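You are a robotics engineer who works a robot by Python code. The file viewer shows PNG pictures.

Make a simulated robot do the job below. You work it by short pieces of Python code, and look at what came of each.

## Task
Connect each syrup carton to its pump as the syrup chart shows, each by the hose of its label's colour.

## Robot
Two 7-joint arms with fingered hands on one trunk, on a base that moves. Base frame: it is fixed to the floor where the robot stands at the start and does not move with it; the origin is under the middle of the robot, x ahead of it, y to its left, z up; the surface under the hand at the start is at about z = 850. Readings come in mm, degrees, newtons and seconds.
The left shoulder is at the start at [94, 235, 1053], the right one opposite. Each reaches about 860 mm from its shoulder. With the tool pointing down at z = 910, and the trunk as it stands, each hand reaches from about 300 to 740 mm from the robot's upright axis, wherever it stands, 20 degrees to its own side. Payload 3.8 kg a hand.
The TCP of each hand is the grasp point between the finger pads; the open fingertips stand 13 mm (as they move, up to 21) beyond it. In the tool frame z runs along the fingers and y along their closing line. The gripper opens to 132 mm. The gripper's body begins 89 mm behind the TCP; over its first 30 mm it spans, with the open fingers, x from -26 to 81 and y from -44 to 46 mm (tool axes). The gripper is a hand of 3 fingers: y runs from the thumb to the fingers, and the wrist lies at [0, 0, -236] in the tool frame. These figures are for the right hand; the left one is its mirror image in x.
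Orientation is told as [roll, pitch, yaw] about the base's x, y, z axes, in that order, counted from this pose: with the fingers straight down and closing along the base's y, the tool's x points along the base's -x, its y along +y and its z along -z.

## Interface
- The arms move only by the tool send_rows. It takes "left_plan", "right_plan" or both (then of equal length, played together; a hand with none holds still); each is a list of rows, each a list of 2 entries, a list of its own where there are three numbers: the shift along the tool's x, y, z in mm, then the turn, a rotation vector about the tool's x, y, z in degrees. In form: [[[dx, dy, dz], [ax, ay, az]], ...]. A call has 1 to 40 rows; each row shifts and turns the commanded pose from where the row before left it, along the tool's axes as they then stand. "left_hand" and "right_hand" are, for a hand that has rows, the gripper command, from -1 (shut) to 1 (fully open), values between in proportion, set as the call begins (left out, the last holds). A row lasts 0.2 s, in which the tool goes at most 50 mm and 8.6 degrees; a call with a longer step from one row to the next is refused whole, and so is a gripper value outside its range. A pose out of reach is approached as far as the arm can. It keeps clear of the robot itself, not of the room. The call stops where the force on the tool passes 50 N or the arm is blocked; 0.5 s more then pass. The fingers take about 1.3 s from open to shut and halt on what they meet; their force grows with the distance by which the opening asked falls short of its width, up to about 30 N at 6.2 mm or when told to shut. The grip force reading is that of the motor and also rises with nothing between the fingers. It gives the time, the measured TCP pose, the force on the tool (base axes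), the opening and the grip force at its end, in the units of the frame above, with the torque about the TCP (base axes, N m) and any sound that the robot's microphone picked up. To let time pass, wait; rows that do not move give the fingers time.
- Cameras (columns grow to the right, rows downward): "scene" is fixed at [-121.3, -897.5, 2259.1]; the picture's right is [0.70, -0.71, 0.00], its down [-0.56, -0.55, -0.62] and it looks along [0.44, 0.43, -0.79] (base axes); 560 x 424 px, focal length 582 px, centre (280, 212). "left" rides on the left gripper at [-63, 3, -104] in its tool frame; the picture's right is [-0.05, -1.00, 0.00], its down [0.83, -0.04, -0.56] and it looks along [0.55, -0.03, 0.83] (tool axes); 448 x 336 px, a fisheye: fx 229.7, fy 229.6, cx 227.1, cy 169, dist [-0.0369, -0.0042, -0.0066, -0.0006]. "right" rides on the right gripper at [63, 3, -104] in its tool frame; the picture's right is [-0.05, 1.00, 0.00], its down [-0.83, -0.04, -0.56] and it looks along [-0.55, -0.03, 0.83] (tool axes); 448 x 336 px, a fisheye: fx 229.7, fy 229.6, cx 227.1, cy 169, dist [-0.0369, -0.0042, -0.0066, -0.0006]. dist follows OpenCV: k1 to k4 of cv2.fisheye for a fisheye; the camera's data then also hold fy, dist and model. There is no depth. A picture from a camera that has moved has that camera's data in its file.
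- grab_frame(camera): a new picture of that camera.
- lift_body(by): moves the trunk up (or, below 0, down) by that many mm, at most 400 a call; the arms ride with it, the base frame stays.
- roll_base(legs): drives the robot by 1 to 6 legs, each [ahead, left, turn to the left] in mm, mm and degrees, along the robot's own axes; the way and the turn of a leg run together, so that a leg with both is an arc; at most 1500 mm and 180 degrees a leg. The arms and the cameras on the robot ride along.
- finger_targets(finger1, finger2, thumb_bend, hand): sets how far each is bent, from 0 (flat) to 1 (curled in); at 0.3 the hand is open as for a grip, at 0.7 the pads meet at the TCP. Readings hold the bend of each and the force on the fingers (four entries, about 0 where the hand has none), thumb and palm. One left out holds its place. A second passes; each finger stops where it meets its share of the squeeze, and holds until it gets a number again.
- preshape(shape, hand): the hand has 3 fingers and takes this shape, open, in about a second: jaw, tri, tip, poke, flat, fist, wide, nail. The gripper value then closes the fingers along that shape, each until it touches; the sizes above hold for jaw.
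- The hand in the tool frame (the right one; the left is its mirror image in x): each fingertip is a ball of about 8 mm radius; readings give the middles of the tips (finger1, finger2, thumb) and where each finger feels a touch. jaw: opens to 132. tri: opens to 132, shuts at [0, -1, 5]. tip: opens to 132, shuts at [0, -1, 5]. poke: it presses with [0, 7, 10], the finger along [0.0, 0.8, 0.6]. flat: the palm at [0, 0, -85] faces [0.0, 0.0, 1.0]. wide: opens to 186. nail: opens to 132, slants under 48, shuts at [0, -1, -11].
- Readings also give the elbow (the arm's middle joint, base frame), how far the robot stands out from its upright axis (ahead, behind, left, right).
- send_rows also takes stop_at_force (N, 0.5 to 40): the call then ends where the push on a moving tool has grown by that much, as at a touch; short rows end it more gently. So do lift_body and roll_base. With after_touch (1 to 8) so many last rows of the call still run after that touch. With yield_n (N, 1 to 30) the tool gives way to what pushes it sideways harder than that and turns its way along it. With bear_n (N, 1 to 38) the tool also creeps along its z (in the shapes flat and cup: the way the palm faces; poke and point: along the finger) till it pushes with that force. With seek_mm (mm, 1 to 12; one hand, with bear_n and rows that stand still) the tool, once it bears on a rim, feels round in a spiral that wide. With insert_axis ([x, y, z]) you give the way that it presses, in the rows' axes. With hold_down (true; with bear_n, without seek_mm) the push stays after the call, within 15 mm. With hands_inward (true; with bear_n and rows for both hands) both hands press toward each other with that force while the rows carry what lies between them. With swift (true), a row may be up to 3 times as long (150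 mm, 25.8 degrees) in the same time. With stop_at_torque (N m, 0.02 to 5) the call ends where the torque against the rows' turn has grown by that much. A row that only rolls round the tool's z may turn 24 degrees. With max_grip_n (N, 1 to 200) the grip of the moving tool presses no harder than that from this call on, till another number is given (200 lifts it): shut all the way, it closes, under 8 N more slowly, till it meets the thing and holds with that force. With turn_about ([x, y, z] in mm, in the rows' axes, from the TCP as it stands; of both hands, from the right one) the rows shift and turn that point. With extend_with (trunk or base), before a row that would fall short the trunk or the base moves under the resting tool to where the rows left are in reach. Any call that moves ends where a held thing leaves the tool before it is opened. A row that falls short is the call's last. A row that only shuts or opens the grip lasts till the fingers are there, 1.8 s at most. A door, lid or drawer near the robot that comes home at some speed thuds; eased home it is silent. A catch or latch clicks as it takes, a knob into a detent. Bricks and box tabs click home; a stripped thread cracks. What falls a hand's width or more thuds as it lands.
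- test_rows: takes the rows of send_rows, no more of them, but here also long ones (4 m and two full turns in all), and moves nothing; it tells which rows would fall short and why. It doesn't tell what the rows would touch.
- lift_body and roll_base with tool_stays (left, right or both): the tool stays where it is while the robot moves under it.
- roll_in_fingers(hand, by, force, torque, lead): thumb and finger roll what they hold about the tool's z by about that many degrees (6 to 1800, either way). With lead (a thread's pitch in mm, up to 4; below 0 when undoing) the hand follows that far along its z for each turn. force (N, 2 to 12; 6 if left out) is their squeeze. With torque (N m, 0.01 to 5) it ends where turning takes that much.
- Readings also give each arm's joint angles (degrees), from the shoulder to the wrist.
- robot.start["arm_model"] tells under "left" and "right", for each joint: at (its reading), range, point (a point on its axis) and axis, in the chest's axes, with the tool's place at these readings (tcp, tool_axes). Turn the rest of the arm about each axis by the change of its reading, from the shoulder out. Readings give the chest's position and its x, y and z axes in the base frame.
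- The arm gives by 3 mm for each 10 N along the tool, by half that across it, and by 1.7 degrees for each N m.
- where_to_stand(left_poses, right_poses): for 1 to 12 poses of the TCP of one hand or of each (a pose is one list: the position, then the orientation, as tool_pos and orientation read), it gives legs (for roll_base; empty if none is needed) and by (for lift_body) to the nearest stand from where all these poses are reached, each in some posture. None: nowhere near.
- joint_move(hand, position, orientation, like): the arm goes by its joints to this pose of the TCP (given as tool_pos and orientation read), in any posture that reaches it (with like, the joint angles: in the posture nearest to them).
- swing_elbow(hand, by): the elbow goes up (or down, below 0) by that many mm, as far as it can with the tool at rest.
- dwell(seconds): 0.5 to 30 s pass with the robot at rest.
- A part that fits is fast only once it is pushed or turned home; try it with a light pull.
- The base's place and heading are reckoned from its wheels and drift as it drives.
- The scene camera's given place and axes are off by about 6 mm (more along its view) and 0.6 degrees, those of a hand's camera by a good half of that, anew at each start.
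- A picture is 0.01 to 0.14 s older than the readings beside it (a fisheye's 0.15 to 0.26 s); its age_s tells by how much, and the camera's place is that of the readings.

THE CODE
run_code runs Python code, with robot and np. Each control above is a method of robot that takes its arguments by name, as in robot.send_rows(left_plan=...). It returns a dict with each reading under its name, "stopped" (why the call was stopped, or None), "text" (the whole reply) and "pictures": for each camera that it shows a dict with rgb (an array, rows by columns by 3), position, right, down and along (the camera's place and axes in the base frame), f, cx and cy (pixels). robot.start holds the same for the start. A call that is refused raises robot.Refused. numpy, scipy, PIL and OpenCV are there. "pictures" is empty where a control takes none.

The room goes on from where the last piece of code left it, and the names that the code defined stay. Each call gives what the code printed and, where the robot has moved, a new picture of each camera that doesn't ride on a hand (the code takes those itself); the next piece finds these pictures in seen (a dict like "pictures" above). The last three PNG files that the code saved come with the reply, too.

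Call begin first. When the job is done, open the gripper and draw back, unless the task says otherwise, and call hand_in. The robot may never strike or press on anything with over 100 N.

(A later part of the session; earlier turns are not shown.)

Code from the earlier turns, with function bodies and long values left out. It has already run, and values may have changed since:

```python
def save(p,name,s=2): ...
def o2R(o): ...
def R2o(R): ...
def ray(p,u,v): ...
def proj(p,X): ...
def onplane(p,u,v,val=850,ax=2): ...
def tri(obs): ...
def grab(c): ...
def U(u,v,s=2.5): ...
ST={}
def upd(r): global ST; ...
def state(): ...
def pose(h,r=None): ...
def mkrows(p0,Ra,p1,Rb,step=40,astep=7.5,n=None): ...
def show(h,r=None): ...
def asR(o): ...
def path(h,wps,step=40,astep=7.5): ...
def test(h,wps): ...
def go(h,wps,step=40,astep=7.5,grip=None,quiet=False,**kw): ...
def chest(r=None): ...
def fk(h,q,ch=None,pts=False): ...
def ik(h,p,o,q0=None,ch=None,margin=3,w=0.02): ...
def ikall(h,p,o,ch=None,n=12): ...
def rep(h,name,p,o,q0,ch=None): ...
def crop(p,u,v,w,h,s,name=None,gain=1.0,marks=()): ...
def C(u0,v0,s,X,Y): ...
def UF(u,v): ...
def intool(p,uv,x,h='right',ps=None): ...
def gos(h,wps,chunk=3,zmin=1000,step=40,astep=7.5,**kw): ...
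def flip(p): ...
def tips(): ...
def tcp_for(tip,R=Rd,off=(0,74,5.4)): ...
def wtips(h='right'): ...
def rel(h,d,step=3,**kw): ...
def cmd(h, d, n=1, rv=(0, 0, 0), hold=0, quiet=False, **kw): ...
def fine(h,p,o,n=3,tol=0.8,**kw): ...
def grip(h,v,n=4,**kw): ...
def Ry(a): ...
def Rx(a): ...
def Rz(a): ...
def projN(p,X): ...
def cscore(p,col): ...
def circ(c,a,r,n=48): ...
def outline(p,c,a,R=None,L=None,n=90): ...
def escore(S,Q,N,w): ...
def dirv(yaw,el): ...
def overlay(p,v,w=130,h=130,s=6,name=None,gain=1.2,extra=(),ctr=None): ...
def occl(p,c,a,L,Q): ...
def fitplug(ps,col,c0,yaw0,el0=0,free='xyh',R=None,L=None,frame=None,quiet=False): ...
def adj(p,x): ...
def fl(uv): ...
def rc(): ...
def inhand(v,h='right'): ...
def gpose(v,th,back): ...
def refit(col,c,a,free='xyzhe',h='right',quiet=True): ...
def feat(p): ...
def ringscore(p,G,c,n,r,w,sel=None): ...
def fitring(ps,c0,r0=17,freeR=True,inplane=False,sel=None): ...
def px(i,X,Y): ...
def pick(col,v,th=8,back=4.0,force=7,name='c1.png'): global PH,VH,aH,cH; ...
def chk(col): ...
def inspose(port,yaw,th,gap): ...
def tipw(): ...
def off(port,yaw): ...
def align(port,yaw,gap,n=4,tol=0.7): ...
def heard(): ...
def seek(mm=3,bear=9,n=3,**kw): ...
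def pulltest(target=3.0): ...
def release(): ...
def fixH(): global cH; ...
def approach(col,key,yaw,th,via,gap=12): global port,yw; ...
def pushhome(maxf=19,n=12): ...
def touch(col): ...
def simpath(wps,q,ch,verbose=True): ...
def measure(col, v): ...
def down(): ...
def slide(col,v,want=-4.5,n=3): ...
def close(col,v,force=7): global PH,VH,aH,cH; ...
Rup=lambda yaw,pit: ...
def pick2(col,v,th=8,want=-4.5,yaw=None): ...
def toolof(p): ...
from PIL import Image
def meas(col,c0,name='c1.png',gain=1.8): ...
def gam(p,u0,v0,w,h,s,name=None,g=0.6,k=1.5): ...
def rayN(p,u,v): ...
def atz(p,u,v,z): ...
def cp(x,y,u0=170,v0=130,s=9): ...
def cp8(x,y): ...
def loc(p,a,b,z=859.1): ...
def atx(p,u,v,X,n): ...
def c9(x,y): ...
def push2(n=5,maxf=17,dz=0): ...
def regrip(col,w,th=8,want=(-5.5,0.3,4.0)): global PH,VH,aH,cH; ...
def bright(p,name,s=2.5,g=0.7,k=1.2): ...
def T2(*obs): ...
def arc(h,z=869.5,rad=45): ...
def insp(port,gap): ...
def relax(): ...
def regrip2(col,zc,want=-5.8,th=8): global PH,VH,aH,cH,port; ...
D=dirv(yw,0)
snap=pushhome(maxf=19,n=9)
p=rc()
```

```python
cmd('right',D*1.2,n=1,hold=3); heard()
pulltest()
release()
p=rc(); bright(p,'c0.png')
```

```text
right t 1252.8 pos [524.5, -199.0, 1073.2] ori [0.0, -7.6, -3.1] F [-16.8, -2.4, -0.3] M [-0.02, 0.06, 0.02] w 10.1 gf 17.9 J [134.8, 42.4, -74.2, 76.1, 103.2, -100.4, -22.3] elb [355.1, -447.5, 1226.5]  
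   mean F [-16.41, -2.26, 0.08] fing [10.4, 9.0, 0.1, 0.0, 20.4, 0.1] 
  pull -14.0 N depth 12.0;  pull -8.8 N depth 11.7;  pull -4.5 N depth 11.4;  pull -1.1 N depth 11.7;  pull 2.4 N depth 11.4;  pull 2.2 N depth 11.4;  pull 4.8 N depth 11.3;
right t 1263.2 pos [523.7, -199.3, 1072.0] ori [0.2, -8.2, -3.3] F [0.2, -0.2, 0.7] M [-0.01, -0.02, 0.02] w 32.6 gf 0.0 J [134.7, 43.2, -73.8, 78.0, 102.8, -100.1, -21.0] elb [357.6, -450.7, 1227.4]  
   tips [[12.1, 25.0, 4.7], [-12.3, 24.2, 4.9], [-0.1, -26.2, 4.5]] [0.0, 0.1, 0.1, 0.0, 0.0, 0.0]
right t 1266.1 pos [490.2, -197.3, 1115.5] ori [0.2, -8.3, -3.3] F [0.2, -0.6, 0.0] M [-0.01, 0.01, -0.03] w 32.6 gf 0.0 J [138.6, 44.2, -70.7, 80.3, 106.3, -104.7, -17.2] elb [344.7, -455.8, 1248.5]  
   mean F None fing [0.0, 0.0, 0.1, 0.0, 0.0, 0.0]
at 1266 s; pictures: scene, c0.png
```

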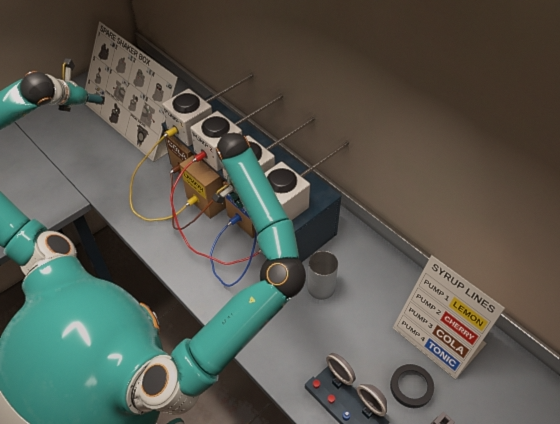

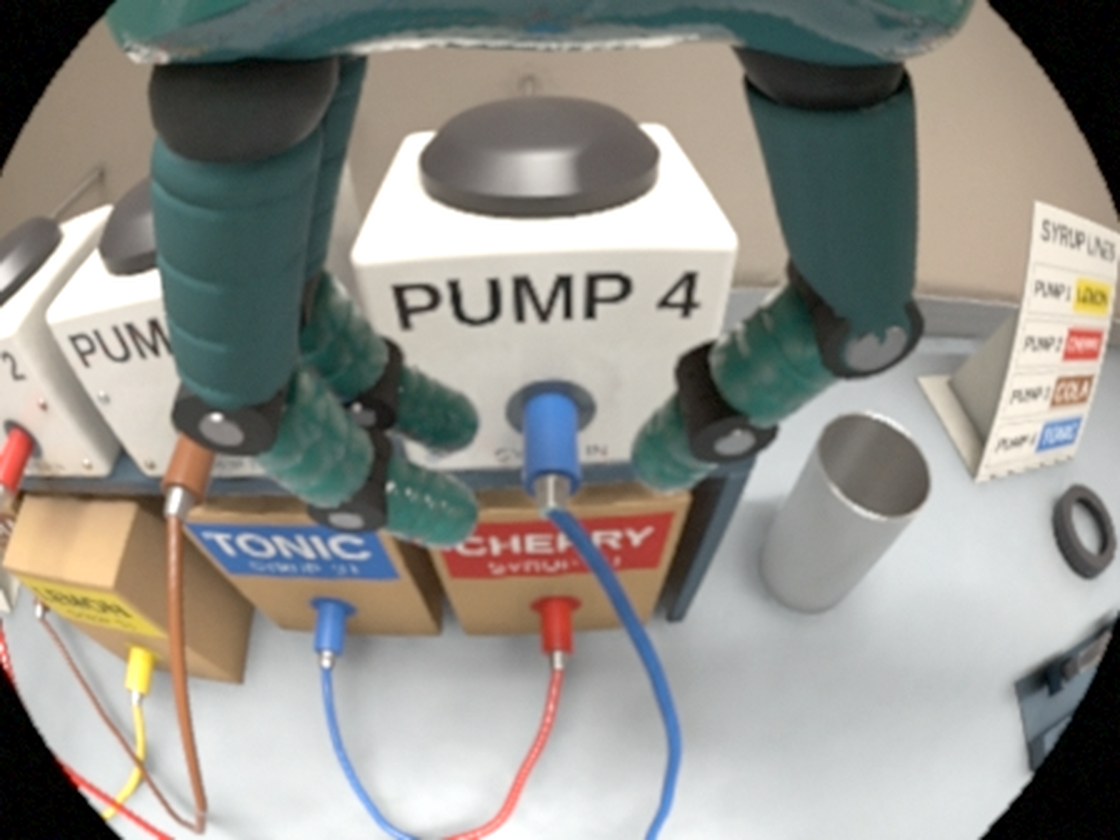

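```python
o=[0,-8,-4]
gos('right',[([450,-197,1150],o),([400,-190,1165],[0,-15,-4])],zmin=1000,step=20,chunk=4)
cmd('right',(0,0,0),n=1,hold=7,max_grip_n=200,right_hand=1)
wps=[([390,-20,1150],[0,-18,-4])]
test('right',wps)
gos('right',wps,zmin=1000,step=25,chunk=4)
p=rc(); bright(p,'c0.png',3,0.8,1.1)
wps=[([400,-200,1165],[0,-15,20]),([440,-330,1150],[0,-20,65])]
test('right',wps)
```

```text
right t 1268.4 pos [400.5, -190.3, 1164.4] ori [-0.2, -14.7, -4.0] F [-0.3, -0.9, 0.0] M [0.0, 0.01, -0.01] w 32.6 gf 0.1 J [149.9, 48.5, -71.1, 95.8, 114.2, -104.4, -2.0] elb [305.5, -468.4, 1301.7]  
right t 1271.1 pos [400.4, -190.3, 1164.2] ori [-0.2, -14.7, -4.0] F [-0.1, -0.1, -0.1] M [-0.01, -0.01, -0.03] w 131.4 gf 0.1 J [149.9, 48.5, -71.1, 95.9, 114.2, -104.3, -2.0] elb [305.5, -468.4, 1301.7]  
   mean F [-0.16, -0.08, -0.06] fing [0.0, 0.0, 0.0, 0.1, 0.0, 0.1] 
every row is in reach
right fingertips at the last pose, as now bent (base frame): [[386.0, 55.0, 1143.0], [409.0, 54.0, 1151.0], [386.0, -94.0, 1148.0]]
right t 1273.6 pos [393.6, -18.4, 1152.0] ori [-0.1, -18.0, -4.3] F [0.2, -0.1, 0.6] M [-0.01, -0.01, -0.01] w 131.5 gf 0.2 J [155.9, 19.0, -74.3, 68.9, 108.4, -101.5, -0.4] elb [287.5, -299.2, 1303.2]  
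every row is in reach
right fingertips at the last pose, as now bent (base frame): [[367.0, -308.0, 1140.0], [376.0, -287.0, 1149.0], [507.0, -360.0, 1146.0]]
at 1274 s; pictures: scene, c0.png
```

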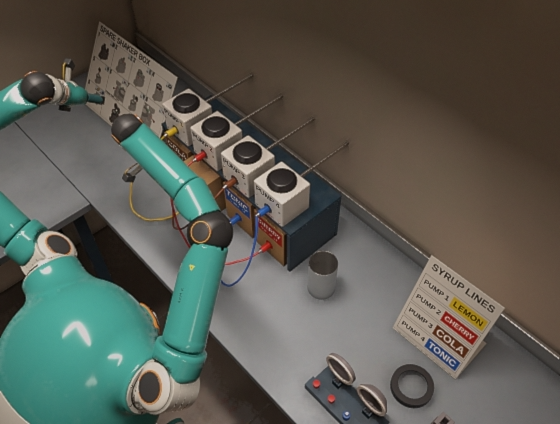

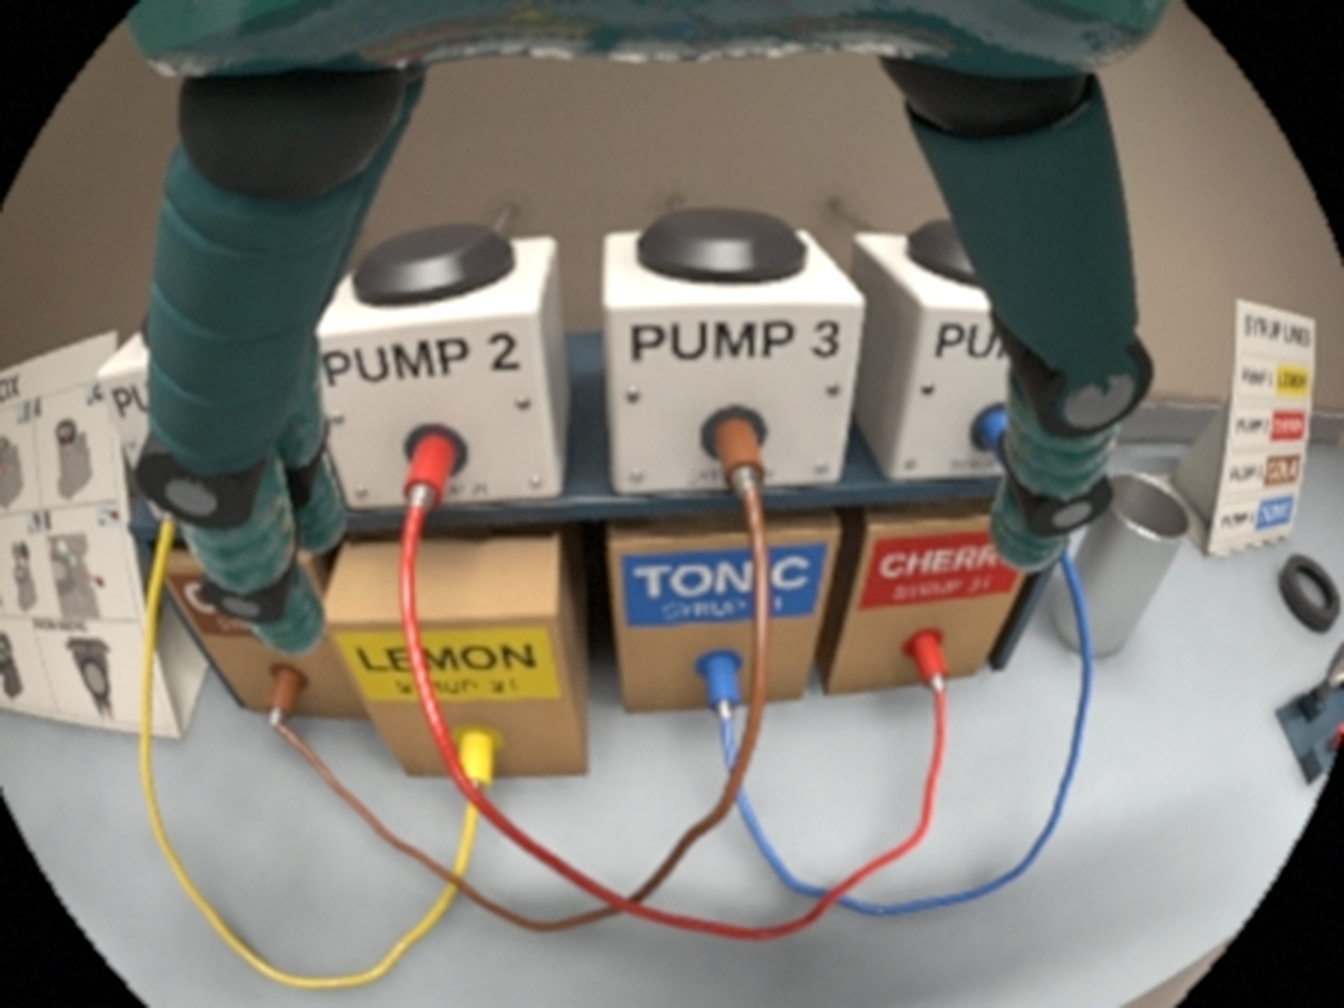

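```python
wps=[([395,-200,1165],[0,-15,10]),([420,-340,1150],[0,-15,50]),([480,-375,1120],[0,-15,80])]
test('right',wps)
gos('right',wps,zmin=1000,step=25,astep=6,chunk=4)
p=rc(); bright(p,'c0.png',3,0.8,1.1)
s=grab('scene'); crop(s,215,200,200,190,5,'c1.png')
```

```text
every row is in reach
right fingertips at the last pose, as now bent (base frame): [[404.0, -372.0, 1111.0], [408.0, -350.0, 1117.0], [552.0, -387.0, 1115.0]]
right t 1279.7 pos [478.2, -375.3, 1117.3] ori [0.2, -15.1, 80.2] F [-0.1, -0.2, 0.4] M [-0.01, 0.0, 0.0] w 131.5 gf 0.1 J [120.7, 73.7, -53.8, 90.3, 115.3, -106.2, -116.1] elb [285.3, -617.0, 1192.7]  
crop origin 115 105 scale 5
at 1280 s; pictures: scene, c0.png, c1.png
```

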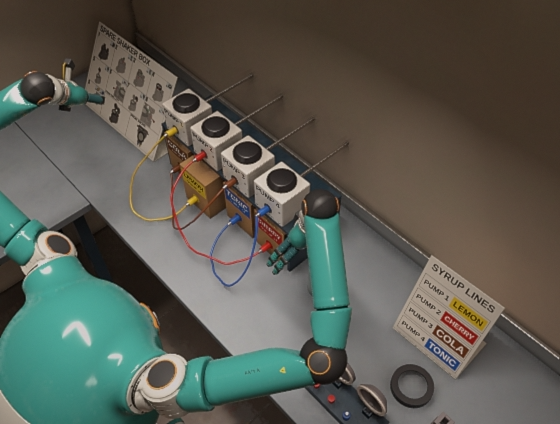

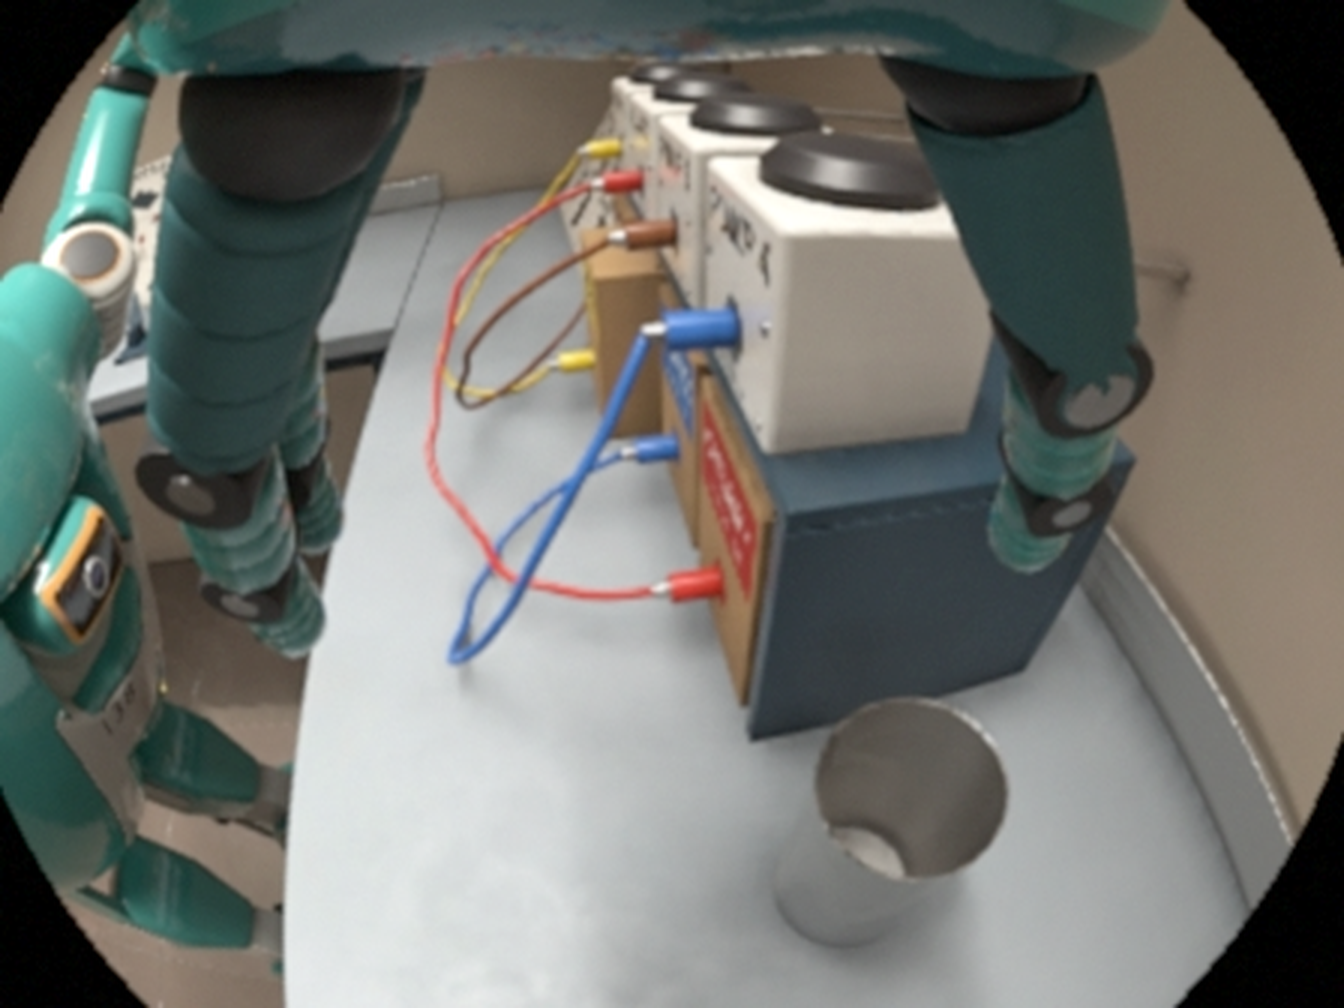

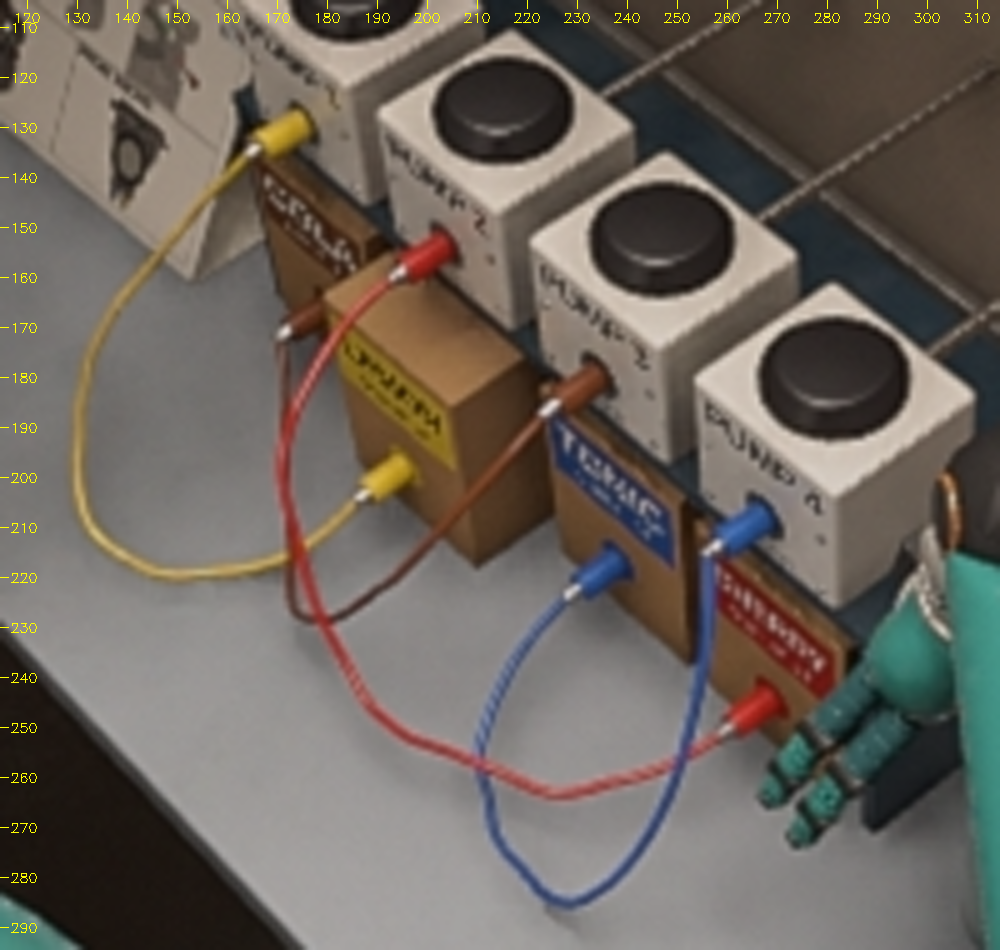

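```python
wps=[([420,-370,1150],[0,-12,45]),([390,-370,1160],[0,-10,0])]
gos('right',wps,zmin=1000,step=25,astep=6,chunk=4)
r=robot.roll_base(legs=[[-110,0,0]]); upd(r); print(r['stopped'],ST['robot x, y, heading'])
cmd('left',(0,0,0),n=1,hold=7,max_grip_n=200,left_hand=1)
r=robot.dwell(seconds=5); upd(r); heard(); show('left'); show('right')
s=grab('scene'); s0=robot.start['pictures']['scene']
Image.fromarray(np.hstack([s0['rgb'],s['rgb']])).resize((1680,636),Image.LANCZOS).save('c0.png')
Image.fromarray(((s0['rgb'].astype(int)+s['rgb'])//2).astype(np.uint8)).resize((1400,1060),Image.LANCZOS).save('c1.png')
p=rc(); bright(p,'c2.png',2.5,0.8,1.1)
```

```text
right t 1284.2 pos [389.0, -368.8, 1162.4] ori [0.1, -10.3, 0.1] F [-0.2, -0.1, -0.7] M [0.0, -0.01, 0.01] w 131.5 gf 0.1 J [142.3, 77.8, -66.8, 108.4, 119.5, -109.5, -21.3] elb [243.9, -616.6, 1261.5]  
None [-133.1, -170.5, -0.9]
left t 1288.7 pos [276.8, 292.1, 1245.0] ori [0.0, -44.8, 29.5] F [0.0, 0.3, -0.3] M [-0.04, 0.01, 0.0] w 131.4 gf 0.0 J [75.4, 134.4, -11.2, 110.1, -76.4, 87.9, -37.9] elb [-107.1, 323.3, 1271.2]  
   mean F [-0.05, -0.09, 0.02] fing [0.1, 0.1, 0.1, 0.0, 0.1, 0.0] 
left t 1293.7 pos [276.8, 292.1, 1245.0] ori [0.0, -44.8, 29.5] F [0.3, 0.2, 0.5] M [0.0, 0.03, -0.02] w 131.4 gf 0.1 J [75.4, 134.4, -11.2, 110.1, -76.4, 87.9, -37.9] elb [-107.1, 323.3, 1271.2]  
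right t 1293.7 pos [274.7, -368.3, 1161.0] ori [0.1, -10.3, 0.0] F [0.2, -1.0, 0.4] M [0.01, 0.03, 0.0] w 131.5 gf 0.0 J [142.3, 77.8, -66.8, 108.4, 119.5, -109.5, -21.4] elb [129.1, -615.2, 1260.0]
at 1294 s; pictures: scene, c0.png, c1.png, c2.png
```

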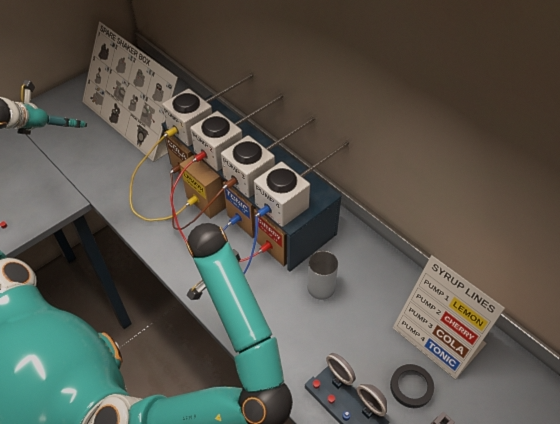

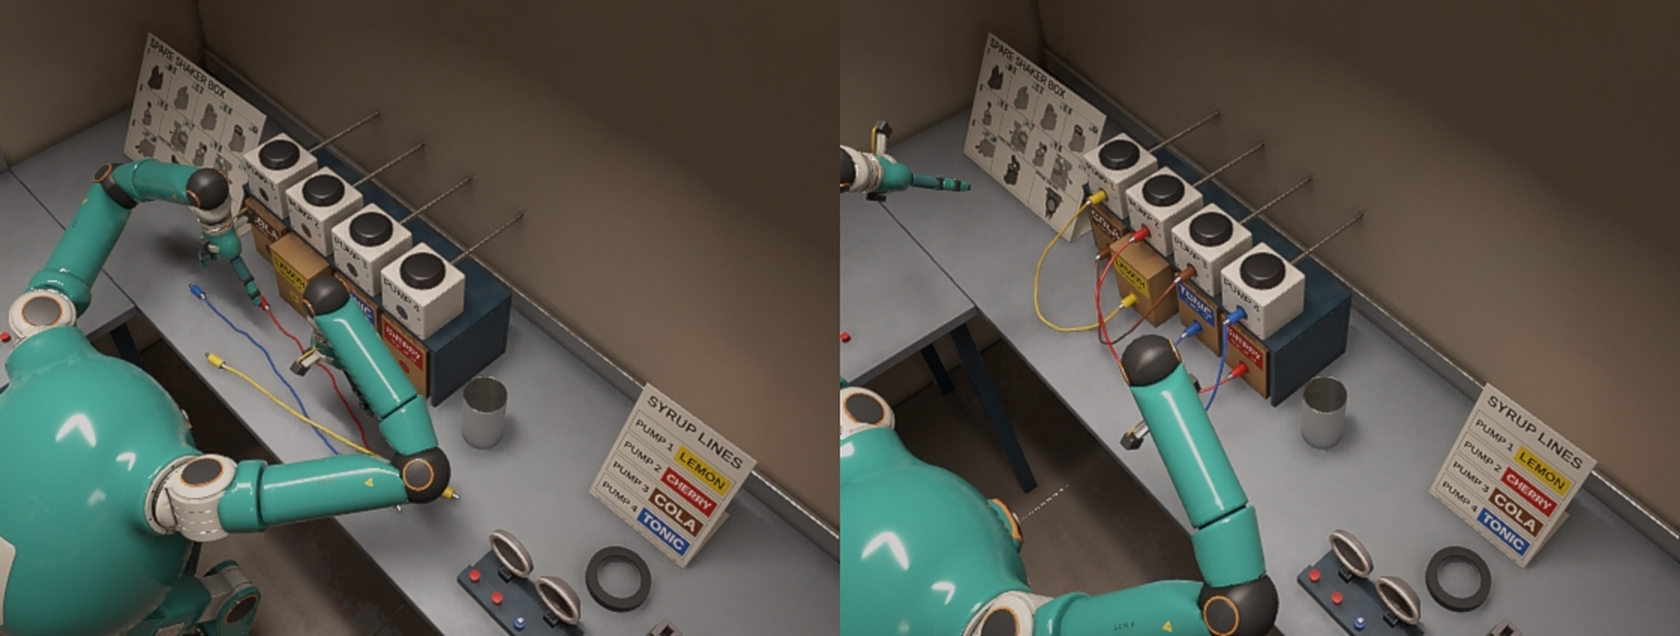

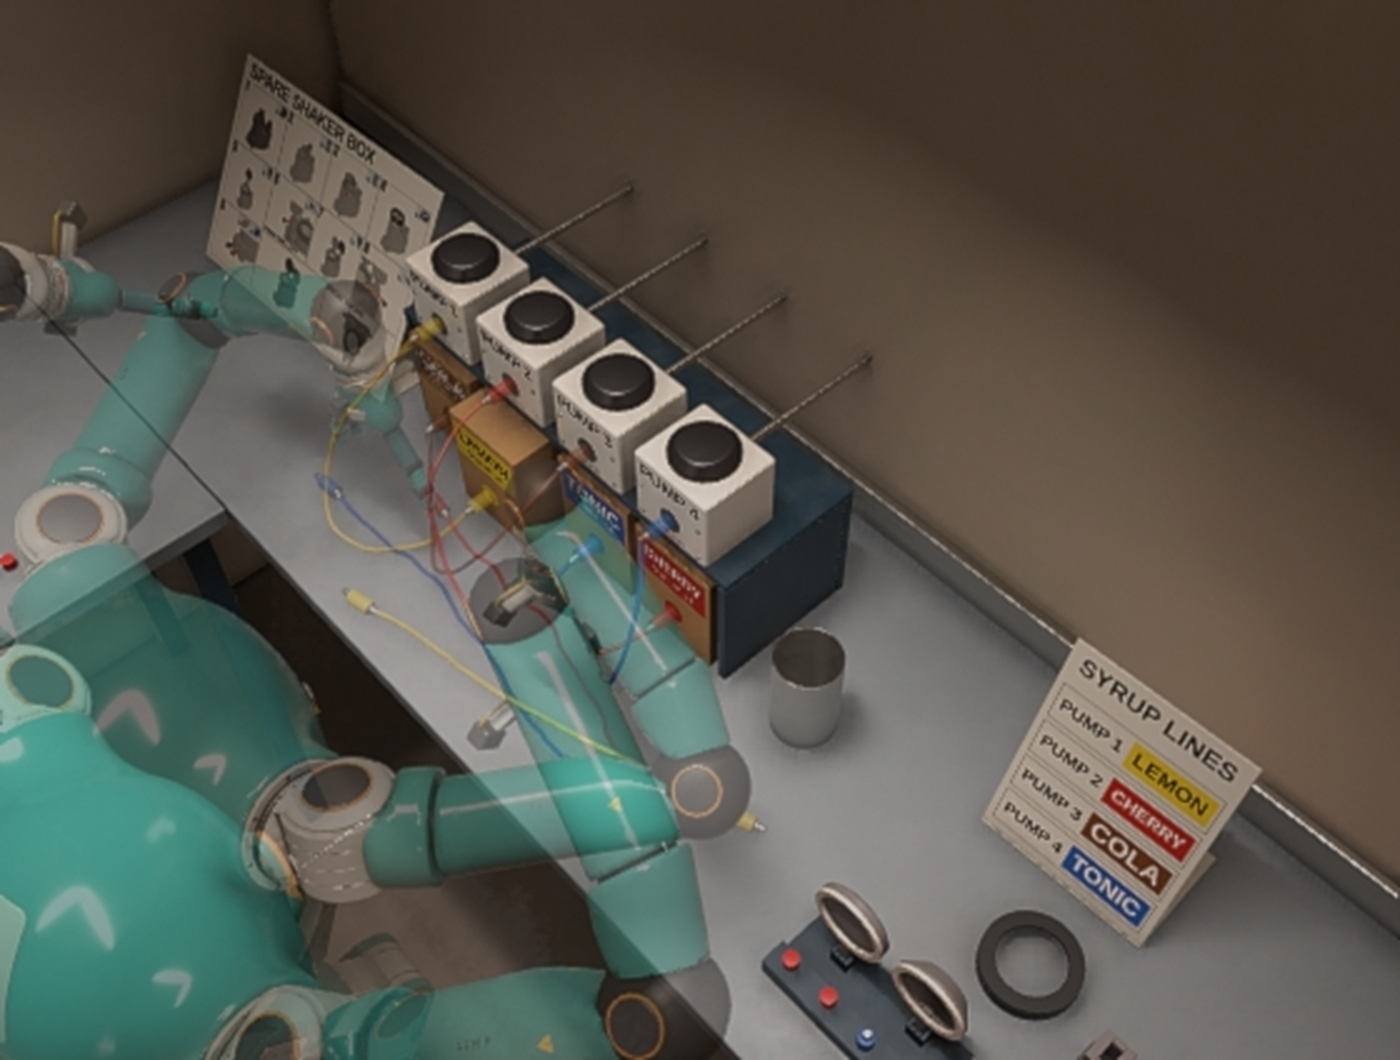

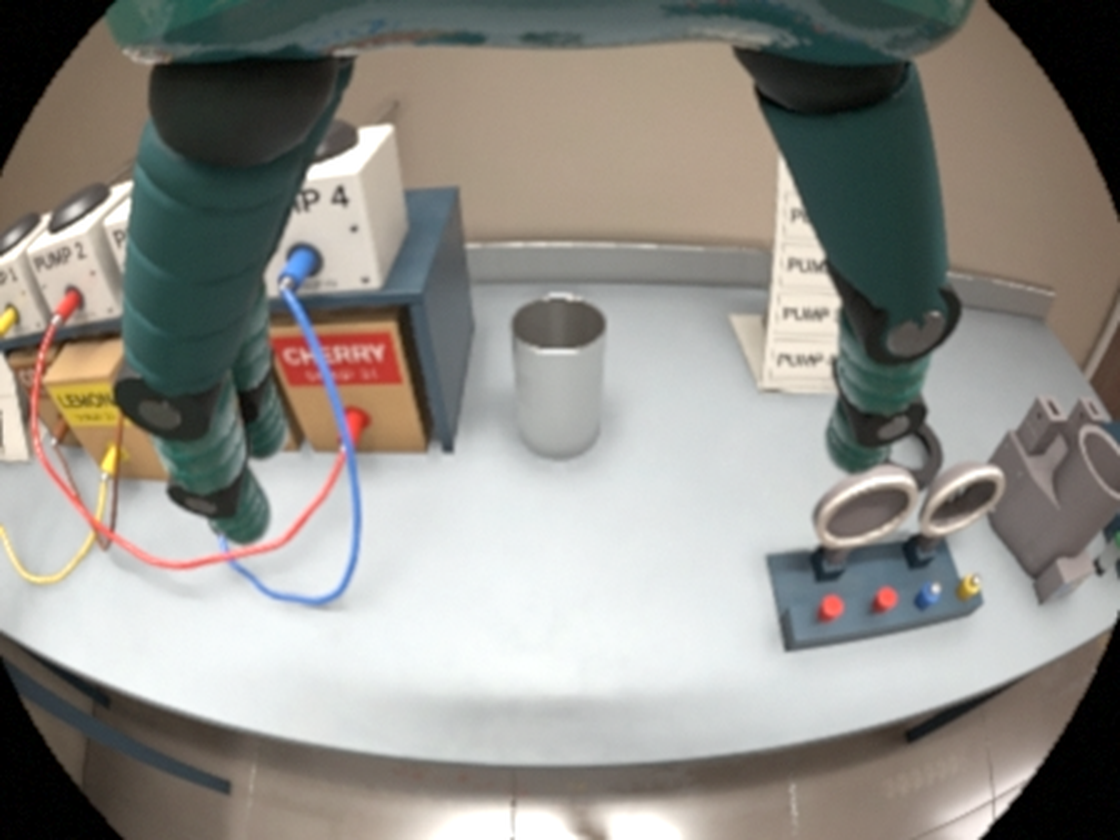

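Request:
hand_in()

```text
Handed in.
```

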